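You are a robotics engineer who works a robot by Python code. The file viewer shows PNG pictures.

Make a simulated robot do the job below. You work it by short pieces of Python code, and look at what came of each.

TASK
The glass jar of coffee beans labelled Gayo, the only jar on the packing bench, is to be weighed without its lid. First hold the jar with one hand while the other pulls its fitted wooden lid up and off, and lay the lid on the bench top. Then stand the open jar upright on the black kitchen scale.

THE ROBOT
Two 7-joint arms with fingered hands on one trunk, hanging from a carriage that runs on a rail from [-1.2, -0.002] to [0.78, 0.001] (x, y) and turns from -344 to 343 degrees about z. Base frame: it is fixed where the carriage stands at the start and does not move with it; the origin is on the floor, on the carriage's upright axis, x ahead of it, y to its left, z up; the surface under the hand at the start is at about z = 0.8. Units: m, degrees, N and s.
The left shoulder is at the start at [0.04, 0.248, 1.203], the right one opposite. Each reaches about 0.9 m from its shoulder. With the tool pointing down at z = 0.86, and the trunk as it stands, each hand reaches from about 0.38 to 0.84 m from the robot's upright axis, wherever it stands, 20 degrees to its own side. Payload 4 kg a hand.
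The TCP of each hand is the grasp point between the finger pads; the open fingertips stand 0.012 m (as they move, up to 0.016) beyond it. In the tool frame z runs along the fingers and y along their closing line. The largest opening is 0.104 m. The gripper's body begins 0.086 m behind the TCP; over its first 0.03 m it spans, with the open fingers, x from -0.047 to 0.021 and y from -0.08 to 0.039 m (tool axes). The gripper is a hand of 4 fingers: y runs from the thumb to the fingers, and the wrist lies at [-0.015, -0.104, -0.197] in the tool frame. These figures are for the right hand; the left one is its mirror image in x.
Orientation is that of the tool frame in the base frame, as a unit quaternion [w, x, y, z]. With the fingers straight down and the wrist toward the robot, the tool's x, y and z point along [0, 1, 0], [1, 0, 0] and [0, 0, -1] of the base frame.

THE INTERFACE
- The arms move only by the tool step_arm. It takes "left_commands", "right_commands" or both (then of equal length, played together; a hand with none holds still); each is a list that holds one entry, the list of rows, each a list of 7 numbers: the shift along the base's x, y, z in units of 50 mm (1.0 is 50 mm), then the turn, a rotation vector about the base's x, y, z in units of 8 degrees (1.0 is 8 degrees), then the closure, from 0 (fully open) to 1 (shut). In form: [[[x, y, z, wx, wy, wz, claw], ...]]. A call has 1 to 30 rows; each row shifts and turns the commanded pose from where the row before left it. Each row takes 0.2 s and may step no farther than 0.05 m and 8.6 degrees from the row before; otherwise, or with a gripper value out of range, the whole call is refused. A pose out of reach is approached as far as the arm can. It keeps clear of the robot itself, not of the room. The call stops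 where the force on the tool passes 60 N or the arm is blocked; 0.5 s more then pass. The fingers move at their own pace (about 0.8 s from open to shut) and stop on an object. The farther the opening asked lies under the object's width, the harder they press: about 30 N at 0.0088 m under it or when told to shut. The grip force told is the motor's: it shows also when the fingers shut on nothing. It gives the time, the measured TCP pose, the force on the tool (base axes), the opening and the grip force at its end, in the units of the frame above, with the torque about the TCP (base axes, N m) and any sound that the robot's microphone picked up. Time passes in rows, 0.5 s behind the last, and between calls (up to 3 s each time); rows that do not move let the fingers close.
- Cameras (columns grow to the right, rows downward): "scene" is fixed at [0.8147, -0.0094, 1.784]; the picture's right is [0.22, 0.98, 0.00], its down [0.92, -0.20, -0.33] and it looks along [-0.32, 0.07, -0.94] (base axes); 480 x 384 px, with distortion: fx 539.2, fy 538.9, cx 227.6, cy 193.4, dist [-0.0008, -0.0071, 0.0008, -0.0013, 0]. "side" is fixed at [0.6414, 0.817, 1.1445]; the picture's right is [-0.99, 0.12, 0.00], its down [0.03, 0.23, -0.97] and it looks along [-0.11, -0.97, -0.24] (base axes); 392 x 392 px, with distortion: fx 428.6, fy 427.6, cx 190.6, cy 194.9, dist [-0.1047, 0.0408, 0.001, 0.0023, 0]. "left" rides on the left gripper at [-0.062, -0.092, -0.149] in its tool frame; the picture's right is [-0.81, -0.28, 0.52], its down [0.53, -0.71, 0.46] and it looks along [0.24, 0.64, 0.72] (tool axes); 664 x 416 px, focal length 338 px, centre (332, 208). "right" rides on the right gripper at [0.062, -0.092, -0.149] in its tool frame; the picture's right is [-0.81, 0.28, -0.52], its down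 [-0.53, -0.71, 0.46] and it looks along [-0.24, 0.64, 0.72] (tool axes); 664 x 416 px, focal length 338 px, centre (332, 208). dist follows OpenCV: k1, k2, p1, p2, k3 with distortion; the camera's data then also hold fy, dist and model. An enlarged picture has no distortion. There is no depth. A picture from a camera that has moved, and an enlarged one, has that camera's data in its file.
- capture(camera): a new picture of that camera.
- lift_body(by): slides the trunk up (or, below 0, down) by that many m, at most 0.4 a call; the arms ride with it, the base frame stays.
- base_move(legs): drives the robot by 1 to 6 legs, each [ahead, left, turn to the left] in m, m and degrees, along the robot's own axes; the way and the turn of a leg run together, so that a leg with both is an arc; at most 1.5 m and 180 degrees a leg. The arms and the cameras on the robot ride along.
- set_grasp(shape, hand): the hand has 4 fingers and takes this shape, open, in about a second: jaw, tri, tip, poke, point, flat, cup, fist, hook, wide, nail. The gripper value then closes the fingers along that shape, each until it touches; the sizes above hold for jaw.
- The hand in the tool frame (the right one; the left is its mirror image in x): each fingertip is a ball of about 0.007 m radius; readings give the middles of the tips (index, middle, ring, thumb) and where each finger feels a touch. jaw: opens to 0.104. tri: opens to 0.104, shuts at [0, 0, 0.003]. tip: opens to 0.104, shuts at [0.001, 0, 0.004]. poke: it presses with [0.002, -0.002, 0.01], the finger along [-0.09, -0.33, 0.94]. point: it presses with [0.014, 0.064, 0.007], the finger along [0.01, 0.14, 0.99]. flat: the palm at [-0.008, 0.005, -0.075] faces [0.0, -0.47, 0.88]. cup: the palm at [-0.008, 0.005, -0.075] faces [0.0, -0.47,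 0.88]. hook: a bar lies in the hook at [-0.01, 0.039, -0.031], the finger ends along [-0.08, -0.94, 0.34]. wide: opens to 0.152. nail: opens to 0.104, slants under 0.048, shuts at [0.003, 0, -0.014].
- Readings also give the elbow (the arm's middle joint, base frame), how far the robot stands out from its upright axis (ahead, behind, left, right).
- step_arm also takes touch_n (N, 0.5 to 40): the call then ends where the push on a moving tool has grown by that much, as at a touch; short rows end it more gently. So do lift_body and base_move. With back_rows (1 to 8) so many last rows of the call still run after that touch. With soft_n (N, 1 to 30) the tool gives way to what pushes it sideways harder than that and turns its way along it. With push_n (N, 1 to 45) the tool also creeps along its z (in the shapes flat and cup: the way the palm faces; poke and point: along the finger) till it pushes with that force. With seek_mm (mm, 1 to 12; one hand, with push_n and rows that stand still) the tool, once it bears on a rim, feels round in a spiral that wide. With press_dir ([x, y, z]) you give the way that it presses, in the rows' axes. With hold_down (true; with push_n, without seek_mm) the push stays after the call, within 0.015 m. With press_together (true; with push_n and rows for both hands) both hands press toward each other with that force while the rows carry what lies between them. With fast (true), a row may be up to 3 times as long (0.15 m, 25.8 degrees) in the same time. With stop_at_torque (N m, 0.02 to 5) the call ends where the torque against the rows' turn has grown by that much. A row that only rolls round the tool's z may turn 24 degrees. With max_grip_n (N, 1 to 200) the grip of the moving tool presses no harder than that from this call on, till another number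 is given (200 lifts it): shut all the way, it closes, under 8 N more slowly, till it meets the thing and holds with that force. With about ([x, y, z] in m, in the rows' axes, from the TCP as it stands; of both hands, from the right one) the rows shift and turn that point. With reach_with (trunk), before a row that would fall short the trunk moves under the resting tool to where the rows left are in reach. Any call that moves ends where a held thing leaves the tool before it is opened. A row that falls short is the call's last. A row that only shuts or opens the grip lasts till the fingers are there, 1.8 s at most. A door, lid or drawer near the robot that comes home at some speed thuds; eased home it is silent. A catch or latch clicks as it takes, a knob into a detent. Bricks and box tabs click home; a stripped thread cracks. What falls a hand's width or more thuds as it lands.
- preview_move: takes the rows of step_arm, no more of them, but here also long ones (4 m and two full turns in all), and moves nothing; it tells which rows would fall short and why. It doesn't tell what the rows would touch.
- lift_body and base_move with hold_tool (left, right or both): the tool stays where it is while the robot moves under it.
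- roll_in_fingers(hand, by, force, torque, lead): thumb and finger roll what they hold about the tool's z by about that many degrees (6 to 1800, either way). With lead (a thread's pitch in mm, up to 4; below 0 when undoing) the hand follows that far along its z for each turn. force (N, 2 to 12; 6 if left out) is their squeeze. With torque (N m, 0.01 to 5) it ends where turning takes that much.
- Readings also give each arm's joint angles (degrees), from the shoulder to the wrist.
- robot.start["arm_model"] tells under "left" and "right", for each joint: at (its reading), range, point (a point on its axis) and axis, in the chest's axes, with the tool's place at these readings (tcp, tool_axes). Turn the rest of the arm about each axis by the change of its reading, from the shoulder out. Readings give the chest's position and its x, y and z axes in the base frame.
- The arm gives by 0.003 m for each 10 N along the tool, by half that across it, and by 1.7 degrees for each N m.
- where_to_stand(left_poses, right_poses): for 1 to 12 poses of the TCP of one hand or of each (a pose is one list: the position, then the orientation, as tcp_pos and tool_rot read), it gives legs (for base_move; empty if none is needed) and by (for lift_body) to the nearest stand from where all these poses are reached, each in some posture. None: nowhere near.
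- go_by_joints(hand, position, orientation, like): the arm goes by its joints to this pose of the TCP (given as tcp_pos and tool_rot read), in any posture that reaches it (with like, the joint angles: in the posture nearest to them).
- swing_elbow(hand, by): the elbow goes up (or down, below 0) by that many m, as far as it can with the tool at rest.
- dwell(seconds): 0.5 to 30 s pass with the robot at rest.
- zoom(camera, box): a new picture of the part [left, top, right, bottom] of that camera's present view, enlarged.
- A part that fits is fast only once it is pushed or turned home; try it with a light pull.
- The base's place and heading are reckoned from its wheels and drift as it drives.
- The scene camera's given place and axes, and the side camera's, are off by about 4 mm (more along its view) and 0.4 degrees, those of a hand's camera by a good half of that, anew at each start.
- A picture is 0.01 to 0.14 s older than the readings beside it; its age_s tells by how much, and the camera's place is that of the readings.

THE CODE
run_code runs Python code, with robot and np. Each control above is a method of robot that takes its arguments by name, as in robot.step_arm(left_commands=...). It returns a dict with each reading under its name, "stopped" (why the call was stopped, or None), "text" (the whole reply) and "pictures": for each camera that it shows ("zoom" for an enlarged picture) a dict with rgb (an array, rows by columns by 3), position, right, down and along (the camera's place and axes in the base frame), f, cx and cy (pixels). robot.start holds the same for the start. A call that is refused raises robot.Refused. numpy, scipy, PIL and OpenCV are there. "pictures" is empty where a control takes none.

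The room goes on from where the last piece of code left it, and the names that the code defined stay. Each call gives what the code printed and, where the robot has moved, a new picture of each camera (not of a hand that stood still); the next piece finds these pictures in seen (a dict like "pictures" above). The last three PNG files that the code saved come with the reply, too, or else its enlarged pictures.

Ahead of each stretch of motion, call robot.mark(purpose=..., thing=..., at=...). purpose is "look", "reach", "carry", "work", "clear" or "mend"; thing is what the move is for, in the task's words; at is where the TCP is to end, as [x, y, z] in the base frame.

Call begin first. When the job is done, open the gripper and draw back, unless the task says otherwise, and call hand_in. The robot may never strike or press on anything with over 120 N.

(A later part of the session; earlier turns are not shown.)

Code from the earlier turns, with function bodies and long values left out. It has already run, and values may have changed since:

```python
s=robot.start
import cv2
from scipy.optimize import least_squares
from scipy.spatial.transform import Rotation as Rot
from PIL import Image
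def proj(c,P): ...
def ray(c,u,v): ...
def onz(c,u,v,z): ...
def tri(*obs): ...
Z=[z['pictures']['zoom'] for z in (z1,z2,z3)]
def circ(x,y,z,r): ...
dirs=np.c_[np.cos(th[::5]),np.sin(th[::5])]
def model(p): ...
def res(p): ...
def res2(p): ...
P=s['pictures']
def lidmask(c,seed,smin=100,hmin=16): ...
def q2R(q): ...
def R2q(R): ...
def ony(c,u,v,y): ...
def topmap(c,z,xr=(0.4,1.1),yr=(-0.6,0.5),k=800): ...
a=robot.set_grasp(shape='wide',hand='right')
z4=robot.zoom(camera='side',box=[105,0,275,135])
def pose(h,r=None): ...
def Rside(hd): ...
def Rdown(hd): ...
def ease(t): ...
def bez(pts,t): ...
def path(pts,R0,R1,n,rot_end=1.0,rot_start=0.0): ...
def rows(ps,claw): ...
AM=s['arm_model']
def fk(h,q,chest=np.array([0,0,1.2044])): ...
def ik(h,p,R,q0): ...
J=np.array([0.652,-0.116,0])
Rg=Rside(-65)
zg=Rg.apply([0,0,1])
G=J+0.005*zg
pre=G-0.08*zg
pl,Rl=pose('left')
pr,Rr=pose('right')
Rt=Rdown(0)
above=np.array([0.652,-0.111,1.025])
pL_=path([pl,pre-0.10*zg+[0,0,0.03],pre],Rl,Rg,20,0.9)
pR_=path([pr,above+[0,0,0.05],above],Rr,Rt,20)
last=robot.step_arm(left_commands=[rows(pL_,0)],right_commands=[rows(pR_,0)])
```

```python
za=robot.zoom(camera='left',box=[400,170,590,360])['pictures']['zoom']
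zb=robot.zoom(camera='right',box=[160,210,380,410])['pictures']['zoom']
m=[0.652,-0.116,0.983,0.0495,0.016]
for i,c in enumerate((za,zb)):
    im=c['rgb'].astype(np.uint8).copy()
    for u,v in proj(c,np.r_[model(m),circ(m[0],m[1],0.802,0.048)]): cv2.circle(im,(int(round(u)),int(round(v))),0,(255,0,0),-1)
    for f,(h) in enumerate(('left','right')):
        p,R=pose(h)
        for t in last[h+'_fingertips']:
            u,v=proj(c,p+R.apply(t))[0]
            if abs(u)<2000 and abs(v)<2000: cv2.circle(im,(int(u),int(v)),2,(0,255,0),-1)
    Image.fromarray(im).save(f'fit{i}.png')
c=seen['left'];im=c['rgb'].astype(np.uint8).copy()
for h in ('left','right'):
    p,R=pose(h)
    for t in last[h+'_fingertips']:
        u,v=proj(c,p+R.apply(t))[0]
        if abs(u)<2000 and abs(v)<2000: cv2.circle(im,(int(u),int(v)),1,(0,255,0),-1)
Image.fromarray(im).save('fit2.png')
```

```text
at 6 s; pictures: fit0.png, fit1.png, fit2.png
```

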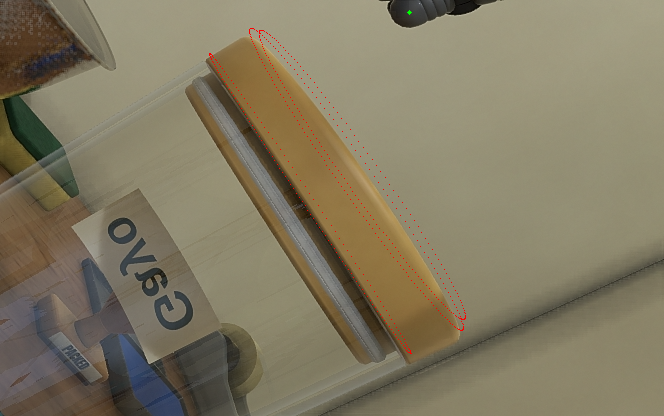

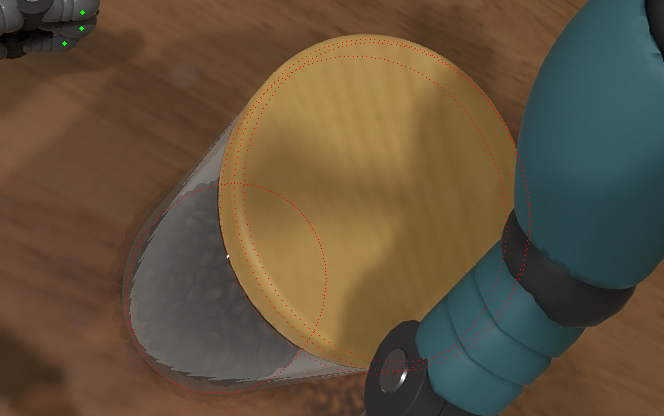

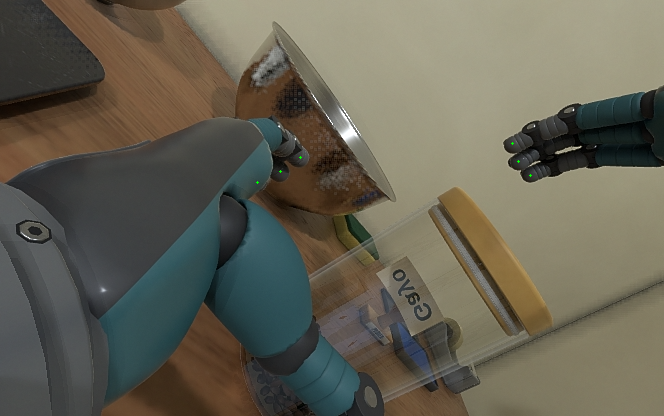

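```python
J=np.array([0.6508,-0.1158,0])
G=J+0.007*zg;G[2]=0.90
ps=path([pre,G],Rg,Rg,7)
rw=rows(ps,[0,0,0,0,0.03,0.08,0.15])+[[0,0,0,0,0,0,c] for c in (0.25,0.33,0.40,0.5,1.0,1.0)]
robot.mark(purpose='reach',thing='glass jar of coffee beans',at=[float(x) for x in G])
last=robot.step_arm(left_commands=[rw],max_grip_n=30)
print(last['text'])
```

```text
clock: 10.5
left_tcp_pos: [0.6516, -0.1234, 0.8999]
left_tool_rot: [0.596, 0.381, 0.596, -0.38]
left_ft_force: [0.2, 0.8, -1.1]
left_mean force: [-0.21, 0.64, 0.0]
left_ft_torque: [0.0, -0.08, 0.01]
left_grip_width: 0.0884
left_finger_force: 29.6
left_shape: wide
left_fingertips: [[-0.0067, 0.055, 0.003], [0.0108, 0.0536, 0.0036], [0.0283, 0.0559, 0.0005], [0.0003, -0.0544, 0.0018]]
left_touch: [[-0.0054, 0.0508, -0.0059], [0.0113, 0.0492, 0.0031], [0.0282, 0.0509, -0.0038], [-0.0011, -0.049, -0.0052]]
left_joint angles: [18.1, -9.9, -26.7, 70.3, -17.1, -1.0, 106.6]
left_elbow: [0.1666, 0.1814, 0.9095]
right_tcp_pos: [0.6523, -0.1098, 1.0231]
right_tool_rot: [-0.001, 0.707, 0.707, 0.0]
right_ft_force: [-0.4, 0.1, 0.4]
right_mean force: [-0.19, 0.02, -0.15]
right_ft_torque: [0.01, 0.0, -0.02]
right_grip_width: 0.1519
right_finger_force: 0.0
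right_shape: wide
right_fingertips: [[0.0071, 0.0833, -0.0149], [-0.0102, 0.0833, -0.0136], [-0.0286, 0.083, -0.0171], [-0.0001, -0.0845, -0.0147]]
right_joint angles: [72.2, 29.3, -63.3, 89.8, -135.7, 84.2, -128.6]
right_elbow: [0.3262, -0.3854, 1.1232]
left joints allow a turn about the tool's z of: [0.0, -150.0]
trunk travel left (down, up): [-0.325, 0.438]
robot x, y, heading: [-0.0012, 0.0013, 0.2]
stands out: [0.749, 0.094, 0.314, 0.463]
chest position: [0.0002, -0.0005, 1.2045]
chest axes: [[1.0, 0.0, 0.0], [0.0, 1.0, 0.0002], [0.0, -0.0002, 1.0]]
at 11 s; pictures: scene, left, side
```

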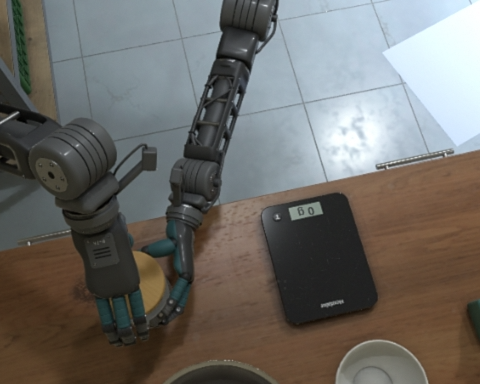

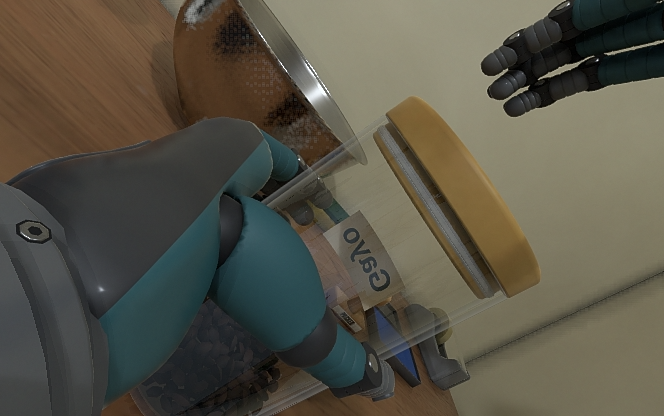

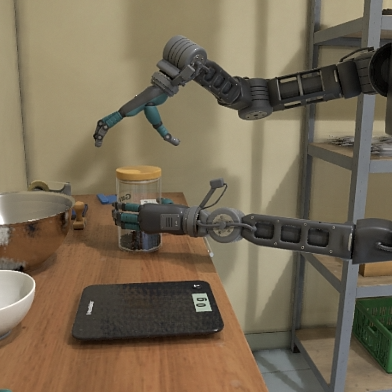

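```python
zc=robot.zoom(camera='left',box=[360,85,560,310])['pictures']['zoom']
zd=robot.zoom(camera='right',box=[160,210,380,410])['pictures']['zoom']
ze=robot.zoom(camera='side',box=[95,150,185,270])['pictures']['zoom']
for c,sd,sm in ((za,(330,170),120),(zb,(350,120),110),(zc,(380,190),120),(zd,(350,120),110),(Z[0],(190,85),102),(ze,(190,85),102)):
    k=lidmask(c,sd,sm);print(k.min(0),k.max(0))
def fitlid(c,k,p0,idx,use=None):
    def f(x):
        p=np.array(p0,float);p[idx]=x
        q=proj(c,model(p));e=((q@dirs.T).max(0)-(k@dirs.T).max(0)-0.5)
        return e if use is None else e[use]
    r=least_squares(f,np.array(p0)[idx],loss='soft_l1');return np.round(r.x,4),round(np.abs(r.fun).mean(),2)
m=[0.651,-0.116,0.981,0.0495,0.015]
print(fitlid(za,lidmask(za,(330,170),120),m,[0,1,2,4]))
print(fitlid(zc,lidmask(zc,(380,190),120),m,[0,1,2,4]))
use=(dirs[:,0]<0.3)&(dirs[:,1]<0.8)
print(fitlid(zb,lidmask(zb,(350,120),110),m,[0,1],use))
print(fitlid(zd,lidmask(zd,(350,120),110),m,[0,1],use))
for i,c in enumerate((zc,zd,ze)):
    im=c['rgb'].astype(np.uint8).copy()
    for u,v in proj(c,np.r_[model(m),circ(m[0],m[1],0.802,0.048)]): cv2.circle(im,(int(round(u)),int(round(v))),0,(255,0,0),-1)
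    Image.fromarray(im).save(f'fit{i}.png')
```

```text
[211.  40.] [455. 356.]
[218.  34.] [515. 366.]
[201.  24.] [478. 384.]
[222.  38.] [515. 371.]
[116.  49.] [265. 102.]
[117.  51.] [265. 101.]
(array([ 0.6534, -0.1195,  0.9802,  0.0143]), np.float64(0.54))
(array([ 0.6528, -0.1217,  0.981 ,  0.0143]), np.float64(0.77))
(array([ 0.654, -0.114]), np.float64(0.94))
(array([ 0.652 , -0.1159]), np.float64(1.09))
at 11 s; pictures: fit0.png, fit1.png, fit2.png
```

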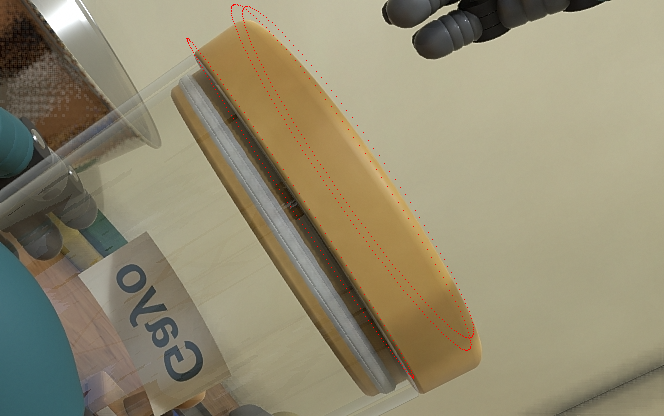

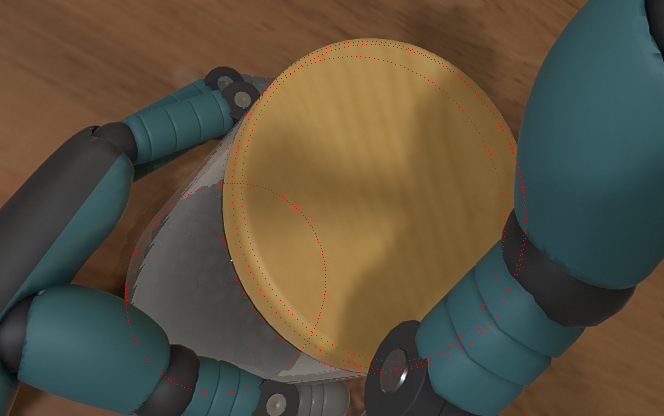

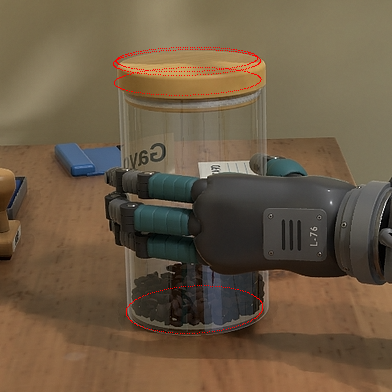

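```python
pr,Rr=pose('right')
LG=np.array([0.6512,-0.1135,0.9757])
ps=path([pr,LG],Rr,Rr,6)
robot.mark(purpose='reach',thing='wooden lid',at=[float(x) for x in LG])
last=robot.step_arm(right_commands=[rows(ps,[0.03,0.07,0.11,0.15,0.19,0.22])])
print(last['text'])
zc=robot.zoom(camera='left',box=[340,60,620,340])['pictures']['zoom']
ze=robot.zoom(camera='side',box=[95,130,185,220])['pictures']['zoom']
```

```text
clock: 12.2
left_tcp_pos: [0.6514, -0.1235, 0.8999]
left_tool_rot: [0.596, 0.381, 0.597, -0.379]
left_ft_force: [-0.5, 1.6, 0.4]
left_ft_torque: [-0.03, -0.07, 0.04]
left_grip_width: 0.0903
left_finger_force: 30.2
left_shape: wide
left_fingertips: [[-0.0067, 0.055, 0.003], [0.0106, 0.0535, 0.0037], [0.0283, 0.0559, 0.0005], [0.0003, -0.0544, 0.0018]]
left_touch: [[-0.0059, 0.0509, -0.0063], [0.0113, 0.0499, 0.0032], [0.0282, 0.0511, -0.0041], [-0.0003, -0.049, -0.0052]]
left_joint angles: [18.0, -10.0, -26.6, 70.3, -17.1, -1.0, 106.6]
left_elbow: [0.1636, 0.1766, 0.9102]
right_tcp_pos: [0.6495, -0.1139, 0.977]
right_tool_rot: [-0.001, 0.707, 0.707, 0.0]
right_ft_force: [-0.4, -0.1, 0.6]
right_ft_torque: [-0.02, -0.01, 0.01]
right_grip_width: 0.1214
right_finger_force: 0.8
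right_shape: wide
right_fingertips: [[0.006, 0.0646, -0.0001], [-0.0108, 0.0673, -0.0012], [-0.0267, 0.0669, -0.0044], [0.0001, -0.0668, -0.0021]]
right_joint angles: [68.4, 30.8, -65.5, 90.6, -138.2, 80.0, -127.0]
right_elbow: [0.3171, -0.3929, 1.1058]
right joints allow a turn about the tool's z of: [110.0, -30.0]
trunk travel left (down, up): [-0.325, 0.438]
robot x, y, heading: [-0.0012, 0.0013, 0.2]
stands out: [0.731, 0.094, 0.314, 0.47]
chest position: [0.0001, -0.0005, 1.2045]
chest axes: [[1.0, 0.0, -0.0001], [0.0, 1.0, 0.0002], [0.0001, -0.0002, 1.0]]
at 12 s; pictures: scene, right, side, 026_zoom.png, 027_zoom.png
```

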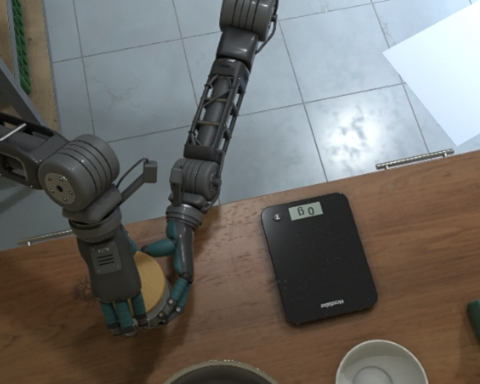

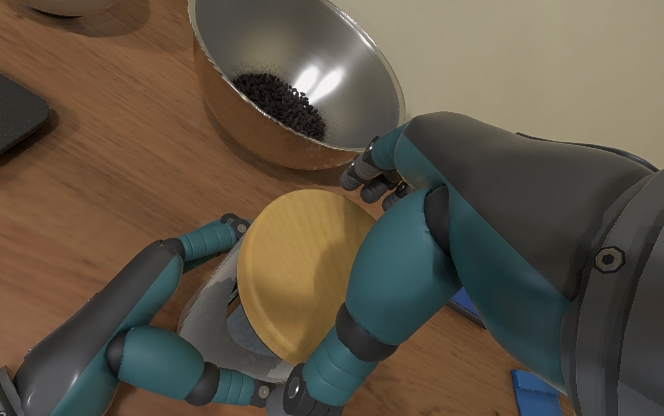

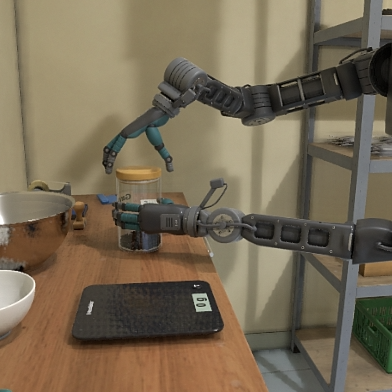

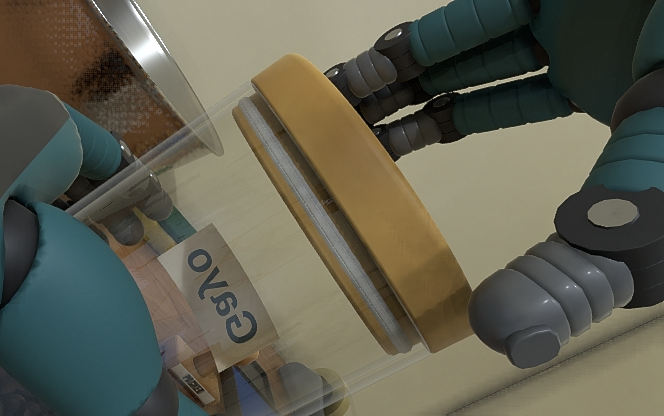

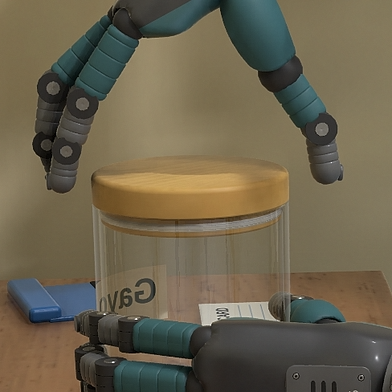

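```python
rw=[[0.015,0,-0.025,0,0,0,0.25],[0.015,0,-0.02,0,0,0,0.28]]+[[0,0,0,0,0,0,c] for c in (0.33,0.40,0.5,1.0,1.0)]
last=robot.step_arm(right_commands=[rw],max_grip_n=30)
print(last['text'])
zc=robot.zoom(camera='left',box=[340,60,620,340])['pictures']['zoom']
ze=robot.zoom(camera='side',box=[95,130,185,220])['pictures']['zoom']
```

```text
clock: 14.1
left_tcp_pos: [0.6517, -0.1236, 0.8999]
left_tool_rot: [0.596, 0.38, 0.596, -0.381]
left_ft_force: [1.4, 0.8, 0.4]
left_mean force: [2.12, 0.66, -0.29]
left_ft_torque: [-0.04, -0.03, 0.0]
left_grip_width: 0.0903
left_finger_force: 30.0
left_shape: wide
left_fingertips: [[-0.0067, 0.055, 0.003], [0.0106, 0.0535, 0.0037], [0.0283, 0.0559, 0.0005], [0.0003, -0.0544, 0.0018]]
left_touch: [[-0.0068, 0.0515, -0.0045], [0.0104, 0.0491, 0.0028], [0.0284, 0.051, -0.004], [0.0, -0.049, -0.0046]]
left_joint angles: [18.1, -9.9, -26.7, 70.3, -16.9, -1.0, 106.7]
left_elbow: [0.1614, 0.1779, 0.911]
right_tcp_pos: [0.6521, -0.1141, 0.9756]
right_tool_rot: [-0.001, 0.706, 0.708, 0.0]
right_ft_force: [-0.1, 0.5, 1.3]
right_mean force: [-2.52, 0.12, 0.99]
right_ft_torque: [0.01, 0.1, 0.02]
right_grip_width: 0.0888
right_finger_force: 29.9
right_shape: wide
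right_fingertips: [[0.0057, 0.0522, 0.0039], [-0.0103, 0.0531, 0.0039], [-0.0284, 0.0489, -0.0003], [0.0, -0.0541, 0.0027]]
right_touch: [[0.0065, 0.0477, 0.0008], [-0.0116, 0.0498, 0.0037], [-0.0252, 0.0444, -0.0002], [0.0003, -0.0486, -0.0056]]
right_joint angles: [68.4, 30.5, -65.6, 89.9, -138.3, 79.6, -127.2]
right_elbow: [0.3203, -0.3895, 1.1071]
right joints allow a turn about the tool's z of: [110.0, -30.0]
trunk travel left (down, up): [-0.325, 0.438]
robot x, y, heading: [-0.0012, 0.0013, 0.2]
stands out: [0.727, 0.094, 0.314, 0.469]
chest position: [0.0002, -0.0006, 1.2045]
chest axes: [[1.0, 0.0, 0.0], [0.0, 1.0, 0.0001], [0.0, -0.0001, 1.0]]
at 14 s; pictures: scene, right, side, 030_zoom.png, 031_zoom.png
```

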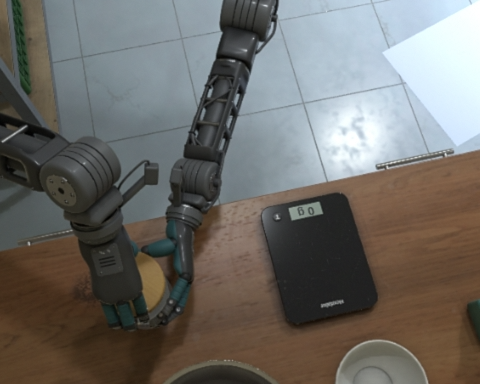

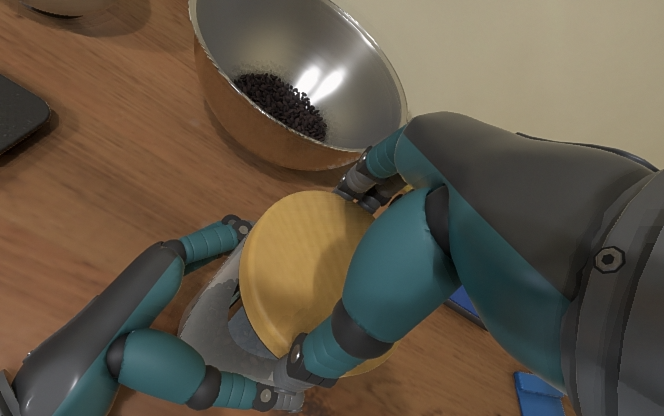

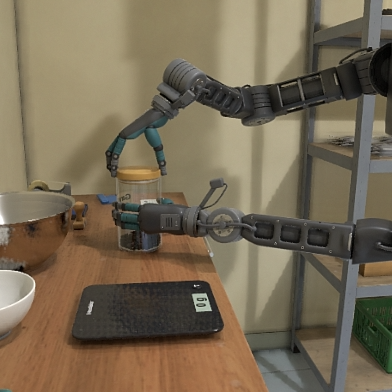

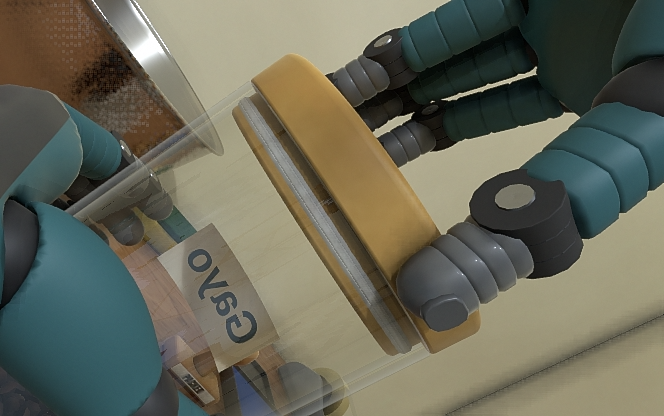

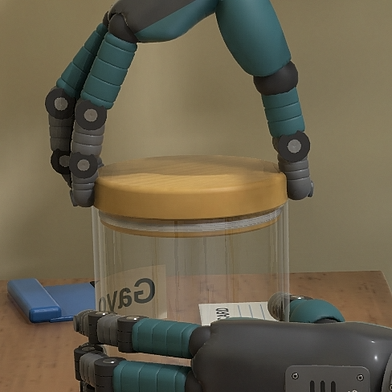

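```python
robot.mark(purpose='work',thing='wooden lid',at=[0.652,-0.114,1.011])
dz=[1,1.5,2,2,2,2,2.5,2.5,3,3,4,5,4.5]
last=robot.step_arm(right_commands=[[[0,0,d/50,0,0,0,1.0] for d in dz]])
print(last['text'])
zc=robot.zoom(camera='left',box=[340,40,660,360])['pictures']['zoom']
ze=robot.zoom(camera='side',box=[80,130,200,260])['pictures']['zoom']
```

```text
clock: 17.1
left_tcp_pos: [0.6516, -0.1236, 0.8999]
left_tool_rot: [0.596, 0.38, 0.597, -0.381]
left_ft_force: [-0.5, 1.4, -0.3]
left_ft_torque: [-0.07, 0.0, 0.0]
left_grip_width: 0.0903
left_finger_force: 30.0
left_shape: wide
left_fingertips: [[-0.0067, 0.055, 0.003], [0.0106, 0.0535, 0.0037], [0.0269, 0.0554, 0.0008], [0.0003, -0.0544, 0.0018]]
left_touch: [[-0.0073, 0.0503, -0.0048], [0.0111, 0.0497, 0.0035], [0.027, 0.0511, -0.0047], [0.0001, -0.0494, -0.0052]]
left_joint angles: [18.1, -9.9, -26.7, 70.3, -16.9, -1.0, 106.7]
left_elbow: [0.1614, 0.1779, 0.911]
right_tcp_pos: [0.6512, -0.1125, 1.0087]
right_tool_rot: [-0.001, 0.706, 0.708, 0.0]
right_ft_force: [0.4, -0.7, -1.2]
right_ft_torque: [0.01, -0.01, -0.01]
right_grip_width: 0.0892
right_finger_force: 30.3
right_shape: wide
right_fingertips: [[0.0061, 0.052, 0.0043], [-0.0103, 0.0531, 0.0039], [-0.0272, 0.0491, 0.0004], [0.0, -0.0541, 0.0027]]
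right_touch: [[0.0055, 0.0481, 0.0004], [-0.0112, 0.0483, 0.0042], [-0.0248, 0.0448, 0.0001], [0.0006, -0.0488, -0.0051]]
right_joint angles: [71.5, 30.1, -64.5, 90.0, -135.9, 82.5, -128.1]
right_elbow: [0.3238, -0.3862, 1.1224]
right joints allow a turn about the tool's z of: [110.0, -30.0]
trunk travel left (down, up): [-0.325, 0.438]
robot x, y, heading: [-0.0012, 0.0013, 0.2]
stands out: [0.728, 0.094, 0.314, 0.467]
chest position: [0.0002, -0.0007, 1.2045]
chest axes: [[1.0, 0.0, 0.0], [0.0, 1.0, 0.0], [0.0, 0.0, 1.0]]
heard: pop
at 17 s; pictures: scene, right, side, 034_zoom.png, 035_zoom.png
```

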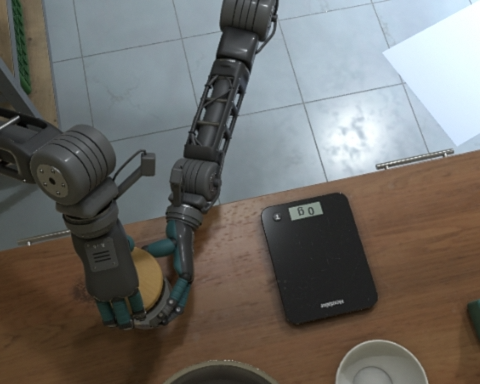

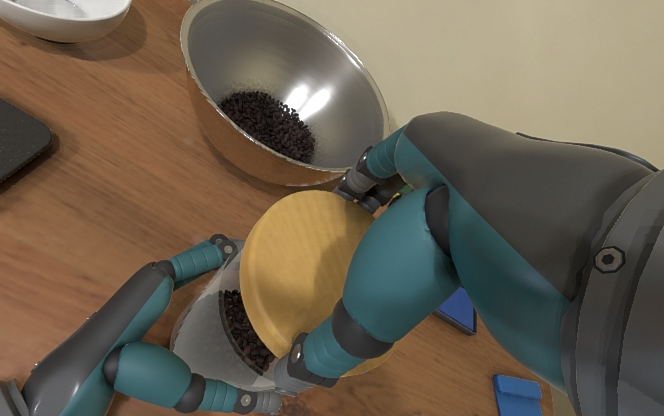

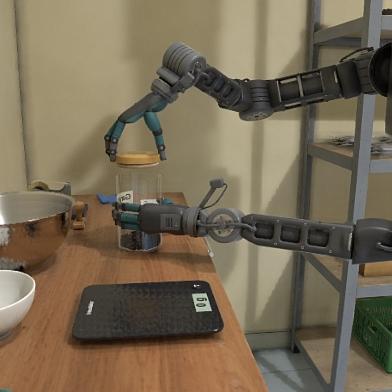

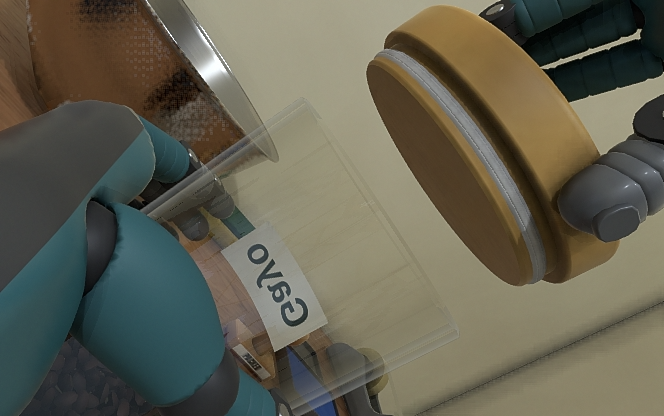

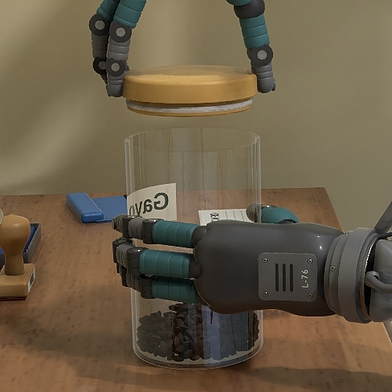

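```python
pr,Rr=pose('right')
LP=np.array([0.635,-0.285,0.838])
ps=path([pr,pr+[-0.005,-0.12,0.03],[0.635,-0.285,1.01],LP],Rr,Rr,16)
for p,_ in ps: 
    if np.hypot(p[0]-0.651,p[1]+0.118)<0.11: assert p[2]>0.997,p
print(robot.preview_move(right_commands=[rows(ps,1.0)])['text'])
robot.mark(purpose='carry',thing='wooden lid',at=[0.635,-0.285,0.823])
last=robot.step_arm(right_commands=[rows(ps,1.0)])
print(last['stopped'],last['right_tcp_pos'],last['right_ft_force'],last['right_grip_width'])
if not last['stopped']:
    last=robot.step_arm(right_commands=[[[0,0,-d/50,0,0,0,1.0] for d in [4,3,3]+[2]*8]],touch_n=3)
print(last['text'])
zf=robot.zoom(camera='side',box=[80,150,200,270])['pictures']['zoom']
```

```text
every row is in reach
right fingertips at the last pose, as now bent (base frame): [[0.688, -0.28, 0.835], [0.689, -0.297, 0.835], [0.685, -0.313, 0.839], [0.582, -0.286, 0.835]]
None [0.6351, -0.2862, 0.8388] [0.1, 0.1, -1.3] 0.0892
clock: 23.1
left_tcp_pos: [0.6517, -0.1236, 0.8999]
left_tool_rot: [0.596, 0.38, 0.596, -0.381]
left_ft_force: [-0.4, 1.0, -1.0]
left_ft_torque: [-0.09, -0.05, 0.01]
left_grip_width: 0.0901
left_finger_force: 29.7
left_shape: wide
left_fingertips: [[-0.0067, 0.055, 0.003], [0.0112, 0.0529, 0.0044], [0.0271, 0.0552, 0.0], [0.0003, -0.0544, 0.0018]]
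left_touch: [[-0.0069, 0.0513, -0.0063], [0.0112, 0.0496, 0.0033], [0.0279, 0.0507, -0.0044], [-0.0009, -0.049, -0.0053]]
left_joint angles: [18.1, -10.0, -26.6, 70.1, -17.0, -0.8, 106.6]
left_elbow: [0.1667, 0.1776, 0.9091]
right_tcp_pos: [0.6371, -0.2855, 0.8208]
right_tool_rot: [-0.001, 0.707, 0.707, -0.001]
right_ft_force: [0.3, 0.1, 0.0]
right_ft_torque: [-0.01, 0.03, 0.01]
right_grip_width: 0.0892
right_finger_force: 29.8
right_shape: wide
right_fingertips: [[0.0061, 0.052, 0.0043], [-0.0103, 0.0531, 0.0039], [-0.0272, 0.0491, 0.0004], [0.0, -0.0541, 0.0027]]
right_touch: [[0.0048, 0.0483, 0.0011], [-0.0109, 0.0491, 0.0042], [-0.0252, 0.0453, 0.0002], [0.0002, -0.0485, -0.0046]]
right_joint angles: [51.7, 49.3, -65.2, 87.9, -138.5, 54.5, -136.2]
right_elbow: [0.2353, -0.4727, 1.0666]
right joints allow a turn about the tool's z of: [130.0, -20.0]
trunk travel left (down, up): [-0.326, 0.437]
robot x, y, heading: [-0.0012, 0.0013, 0.2]
stands out: [0.715, 0.094, 0.314, 0.555]
chest position: [0.0005, 0.0003, 1.2047]
chest axes: [[1.0, 0.0, 0.0], [0.0, 1.0, 0.0], [0.0, 0.0, 1.0]]
stopped in row 9 (right hand): the force on the tool changed by as much as was asked; the commanded pose now lies on the row's line, as far along as the tool got
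at 23 s; pictures: scene, right, side, 040_zoom.png
```

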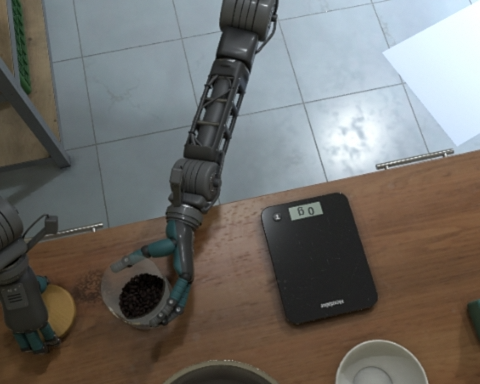

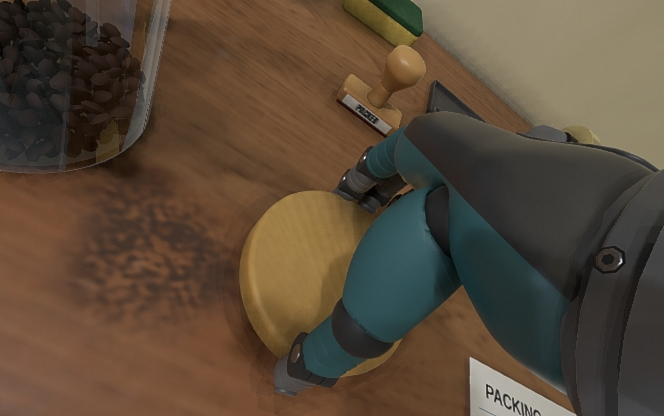

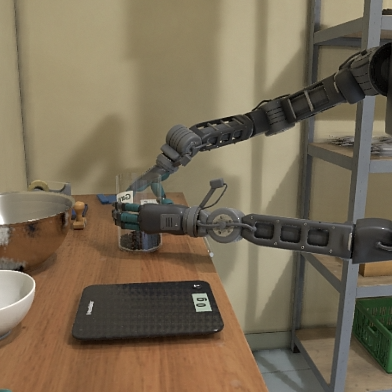

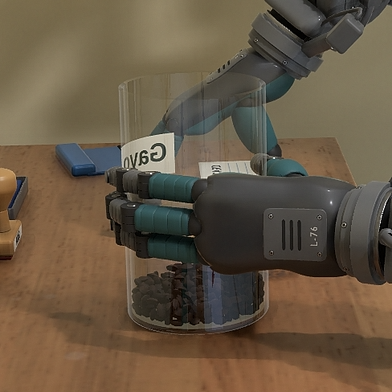

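```python
pr,Rr=pose('right')
RH=np.array([0.58,-0.29,1.01])
ps=path([pr,pr+[0,0,0.12],RH],Rr,Rr,10)
robot.mark(purpose='clear',thing='wooden lid',at=[float(x) for x in RH])
last=robot.step_arm(right_commands=[[[0,0,0,0,0,0,0.36],[0,0,0,0,0,0,0.18]]+rows(ps,0.18)])
print(last['text'])
# scale's top, from the left camera's near view at the start and the two fixed cameras
for u,v in [(388,257),(482,201),(597,350),(450,410)]: print(np.round(onz(P['left'],u,v,0.821),3))
```

```text
clock: 26.9
left_tcp_pos: [0.6517, -0.1236, 0.8999]
left_tool_rot: [0.596, 0.379, 0.596, -0.38]
left_ft_force: [0.2, 0.3, -0.3]
left_ft_torque: [-0.03, -0.04, 0.0]
left_grip_width: 0.0901
left_finger_force: 29.7
left_shape: wide
left_fingertips: [[-0.0067, 0.055, 0.003], [0.0112, 0.0529, 0.0044], [0.0283, 0.0557, 0.0011], [0.0003, -0.0544, 0.0018]]
left_touch: [[-0.0072, 0.0519, -0.0057], [0.0112, 0.049, 0.0032], [0.0282, 0.0512, -0.0038], [0.0005, -0.0491, -0.0049]]
left_joint angles: [18.1, -10.0, -26.6, 70.2, -17.0, -0.9, 106.6]
left_elbow: [0.1667, 0.1776, 0.9091]
right_tcp_pos: [0.5789, -0.2898, 1.0095]
right_tool_rot: [0.0, 0.707, 0.707, 0.001]
right_ft_force: [-0.1, -0.2, 0.3]
right_ft_torque: [0.02, -0.01, 0.02]
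right_grip_width: 0.1255
right_finger_force: 0.1
right_shape: wide
right_fingertips: [[0.0064, 0.0685, -0.0049], [-0.0114, 0.0694, -0.0032], [-0.0269, 0.0694, -0.0057], [0.0002, -0.0699, -0.0043]]
right_joint angles: [63.0, 61.8, -57.5, 110.3, -124.6, 75.0, -135.4]
right_elbow: [0.2054, -0.5223, 1.1389]
right joints allow a turn about the tool's z of: [320.0, -20.0]
trunk travel left (down, up): [-0.326, 0.437]
robot x, y, heading: [-0.0012, 0.0013, 0.2]
stands out: [0.714, 0.094, 0.314, 0.601]
chest position: [0.0005, 0.0003, 1.2047]
chest axes: [[1.0, 0.0, 0.0], [0.0, 1.0, 0.0], [0.0, 0.0, 1.0]]
[0.743 0.272 0.821]
[0.745 0.114 0.821]
[0.53  0.118 0.821]
[0.533 0.284 0.821]
at 27 s; pictures: scene, right, side
```

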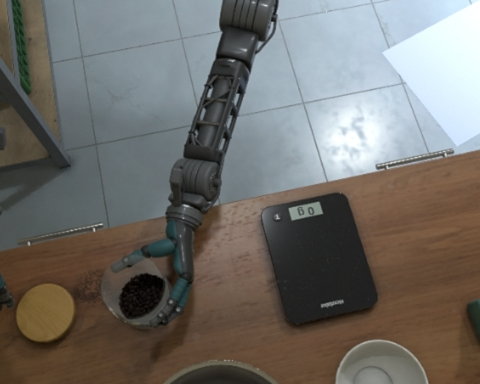

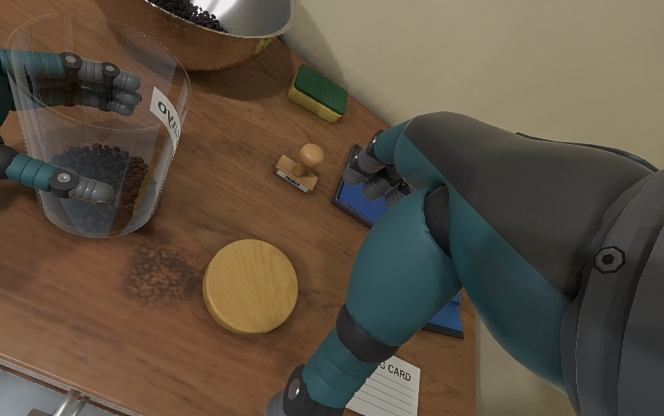

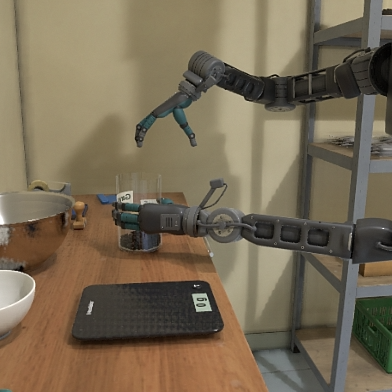

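```python
pl,Rl=pose('left')
off=Rl.inv().apply(np.array([0.651,-0.119,pl[2]])-pl);print(off)
for hd in (-65,-55,-45):
    R1=Rot.from_euler('z',hd+65,degrees=True)*Rl
    S=np.array([0.645,0.197,0.936])-R1.apply(off)
    ps=path([pl,pl+[0,0,0.09],S+[0,0,0.06],S],Rl,R1,20,0.9,0.15)
    q=np.array(last['left_joint angles']);print(hd)
    for i,(p,R) in enumerate(ps):
        q,e=ik('left',p,R,q)
        if i%2==0: print(i,np.round(p,3),np.round(q),round(e,1))
    print(robot.preview_move(left_commands=[rows(ps,1.0)])['text'])
```

```text
[-4.95947312e-06  1.31169195e-03 -4.46424009e-03]
-65
0 [ 0.652 -0.124  0.9  ] [ 18. -10. -26.  70. -17.  -1. 106.] 0.0
2 [ 0.652 -0.123  0.909] [ 18. -10. -27.  72. -17.  -2. 107.] 0.0
4 [ 0.651 -0.11   0.93 ] [ 18.  -6. -29.  77. -14.  -6. 108.] 0.0
6 [ 0.651 -0.076  0.951] [ 19.   1. -31.  84. -10. -10. 110.] 0.0
8 [ 0.65  -0.028  0.966] [ 19.  10. -32.  90.  -4. -12. 112.] 0.0
10 [0.649 0.027 0.974] [ 20.  19. -33.  95.   2. -12. 115.] 0.0
12 [0.648 0.082 0.975] [ 20.  29. -33.  97.   7.  -9. 117.] 0.0
14 [0.647 0.132 0.97 ] [ 19.  36. -33.  97.  10.  -4. 120.] 0.0
16 [0.646 0.17  0.96 ] [ 19.  41. -33.  95.  12.   1. 122.] 0.0
18 [0.646 0.19  0.944] [ 18.  43. -33.  92.  13.   5. 122.] 0.0
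20 [0.646 0.192 0.936] [ 18.  42. -34.  91.  13.   6. 122.] 0.0
every row is in reach
left fingertips at the last pose, as now bent (base frame): [[0.698, 0.213, 0.941], [0.696, 0.211, 0.924], [0.697, 0.215, 0.907], [0.598, 0.168, 0.936]]
-55
0 [ 0.652 -0.124  0.9  ] [ 18. -10. -26.  70. -17.  -1. 106.] 0.0
2 [ 0.652 -0.123  0.909] [ 18. -10. -27.  72. -17.  -2. 107.] 0.0
4 [ 0.651 -0.11   0.93 ] [ 18.  -6. -29.  77. -14.  -6. 108.] 0.0
6 [ 0.651 -0.076  0.951] [ 18.  -0. -30.  84. -11. -11. 109.] 0.0
8 [ 0.65  -0.028  0.966] [ 17.   6. -30.  91.  -7. -14. 111.] 0.0
10 [0.649 0.027 0.974] [ 16.  13. -28.  96.  -4. -15. 112.] 0.0
12 [0.648 0.082 0.975] [ 14.  20. -25.  99.  -1. -14. 114.] 0.0
14 [0.647 0.132 0.97 ] [ 12.  25. -22. 100.   2. -12. 116.] 0.0
16 [0.647 0.171 0.96 ] [ 10.  28. -20.  99.   3.  -9. 117.] 0.0
18 [0.647 0.19  0.944] [  9.  30. -19.  97.   4.  -6. 117.] 0.0
20 [0.646 0.193 0.936] [  8.  30. -19.  96.   4.  -4. 117.] 0.0
every row is in reach
left fingertips at the last pose, as now bent (base frame): [[0.694, 0.222, 0.941], [0.693, 0.22, 0.924], [0.693, 0.223, 0.907], [0.604, 0.16, 0.936]]
-45
0 [ 0.652 -0.124  0.9  ] [ 18. -10. -26.  70. -17.  -1. 106.] 0.0
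2 [ 0.652 -0.123  0.909] [ 18.  -9. -27.  72. -17.  -2. 107.] 0.0
4 [ 0.652 -0.11   0.93 ] [ 18.  -6. -29.  77. -15.  -6. 108.] 0.0
6 [ 0.651 -0.076  0.951] [ 17.  -2. -29.  84. -12. -11. 109.] 0.0
8 [ 0.65  -0.028  0.966] [ 15.   3. -27.  91. -11. -14. 110.] 0.0
10 [0.65  0.027 0.974] [ 12.   6. -23.  97. -10. -17. 110.] 0.0
12 [0.649 0.083 0.975] [  9.  10. -19. 101.  -9. -17. 111.] 0.0
14 [0.648 0.133 0.97 ] [  7.  12. -15. 102.  -9. -17. 112.] 0.0
16 [0.648 0.171 0.96 ] [  5.  14. -12. 102.  -8. -15. 113.] 0.0
18 [0.647 0.191 0.944] [  4.  15. -10. 100.  -8. -12. 113.] 0.0
20 [0.647 0.193 0.936] [  3.  15. -10.  99.  -8. -11. 113.] 0.0
every row is in reach
left fingertips at the last pose, as now bent (base frame): [[0.689, 0.23, 0.941], [0.688, 0.228, 0.924], [0.687, 0.231, 0.907], [0.611, 0.154, 0.936]]
at 27 s; pictures: scene, side
```

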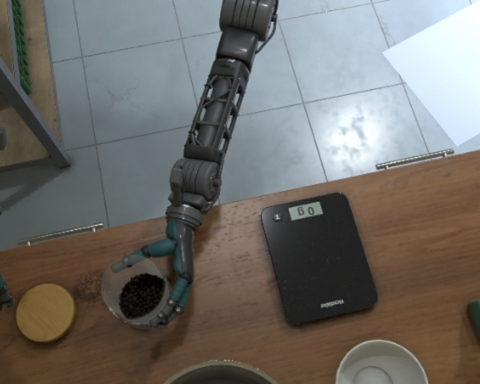

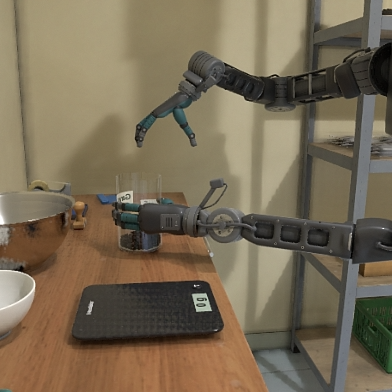

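```python
R1=Rot.from_euler('z',17,degrees=True)*Rl
S=np.array([0.645,0.197,0.938])-R1.apply(off)
ps=path([pl,pl+[0,0,0.09],S+[0,0,0.06],S],Rl,R1,20,0.9,0.15)
robot.mark(purpose='carry',thing='open glass jar onto the black kitchen scale',at=[float(S[0]),float(S[1]),0.921])
last=robot.step_arm(left_commands=[rows(ps,1.0)])
print(last['text'])
zg1=robot.zoom(camera='side',box=[50,170,250,370])['pictures']['zoom']
```

```text
clock: 31.4
left_tcp_pos: [0.6455, 0.1936, 0.9389]
left_tool_rot: [0.645, 0.287, 0.646, -0.29]
left_ft_force: [-0.1, 0.5, -4.4]
left_ft_torque: [0.0, 0.02, 0.01]
left_grip_width: 0.0912
left_finger_force: 30.0
left_shape: wide
left_fingertips: [[-0.0046, 0.0557, 0.003], [0.0118, 0.0537, 0.0039], [0.0283, 0.0557, 0.0011], [0.0008, -0.0533, 0.0025]]
left_touch: [[-0.0051, 0.0526, 0.0009], [0.0116, 0.0501, 0.0043], [0.0278, 0.0511, -0.0026], [-0.0007, -0.0436, -0.0176]]
left_joint angles: [5.1, 21.4, -14.1, 98.9, -11.1, -9.7, 122.9]
left_elbow: [0.0953, 0.362, 0.9055]
right_tcp_pos: [0.5785, -0.289, 1.0089]
right_tool_rot: [-0.001, 0.707, 0.707, 0.0]
right_ft_force: [0.2, 0.2, -0.6]
right_ft_torque: [-0.02, 0.0, -0.03]
right_grip_width: 0.1255
right_finger_force: 0.0
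right_shape: wide
right_fingertips: [[0.0064, 0.0685, -0.0049], [-0.0114, 0.0694, -0.0032], [-0.0269, 0.0694, -0.0057], [0.0002, -0.0699, -0.0043]]
right_joint angles: [62.9, 61.7, -57.5, 110.2, -124.6, 75.0, -135.4]
right_elbow: [0.2054, -0.5223, 1.1389]
left joints allow a turn about the tool's z of: [360.0, -190.0]
trunk travel left (down, up): [-0.326, 0.437]
robot x, y, heading: [-0.0012, 0.0013, 0.2]
stands out: [0.7, 0.094, 0.431, 0.601]
chest position: [0.0002, 0.0003, 1.2049]
chest axes: [[1.0, 0.0, -0.0003], [0.0, 1.0, 0.0], [0.0003, 0.0, 1.0]]
at 31 s; pictures: scene, left, side, 049_zoom.png
```

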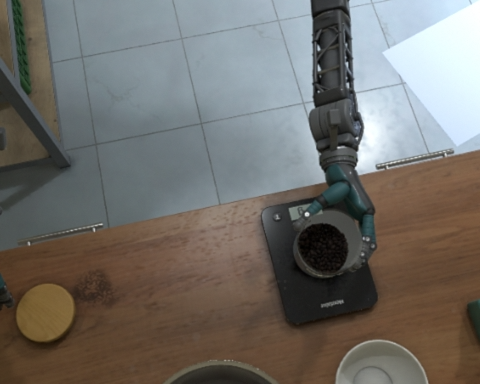

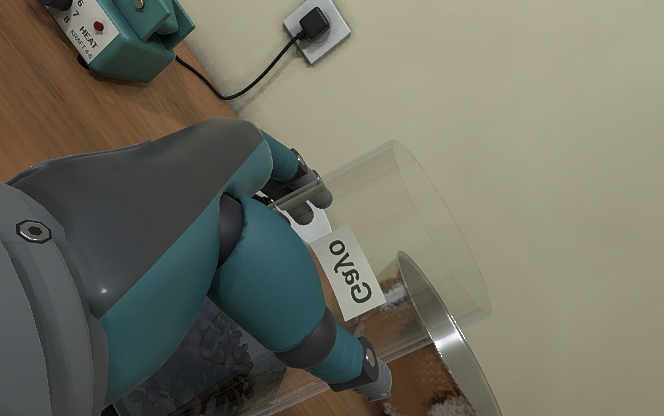

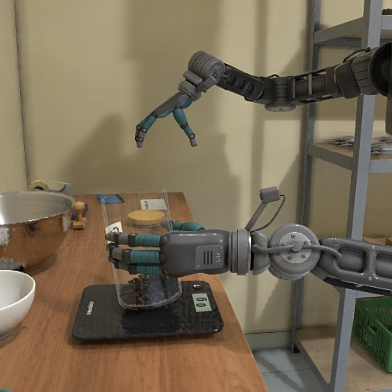

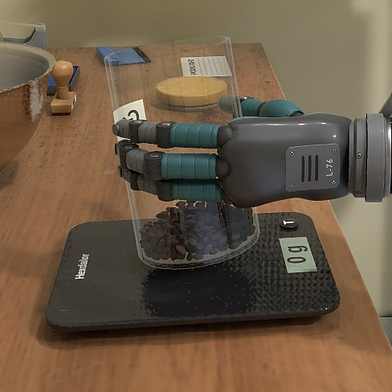

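```python
zs=robot.zoom(camera='side',box=[75,180,215,320])['pictures']['zoom']
zt=robot.zoom(camera='scene',box=[280,195,380,290])['pictures']['zoom']
zl=robot.capture(camera='left')['pictures']['left']
def up(c,k,gain=1.0):
    im=cv2.resize(c['rgb'].astype(np.uint8),None,fx=k,fy=k,interpolation=cv2.INTER_CUBIC)
    lab=cv2.cvtColor(im,cv2.COLOR_RGB2LAB);lab[...,0]=cv2.createCLAHE(2.5,(4,4)).apply(lab[...,0])
    return cv2.cvtColor(lab,cv2.COLOR_LAB2RGB)
for i,c in enumerate((zs,zt,zl)): Image.fromarray(up(c,2)).save(f'v{i}.png')
```

```text
at 31 s; pictures: v0.png, v1.png, v2.png
```

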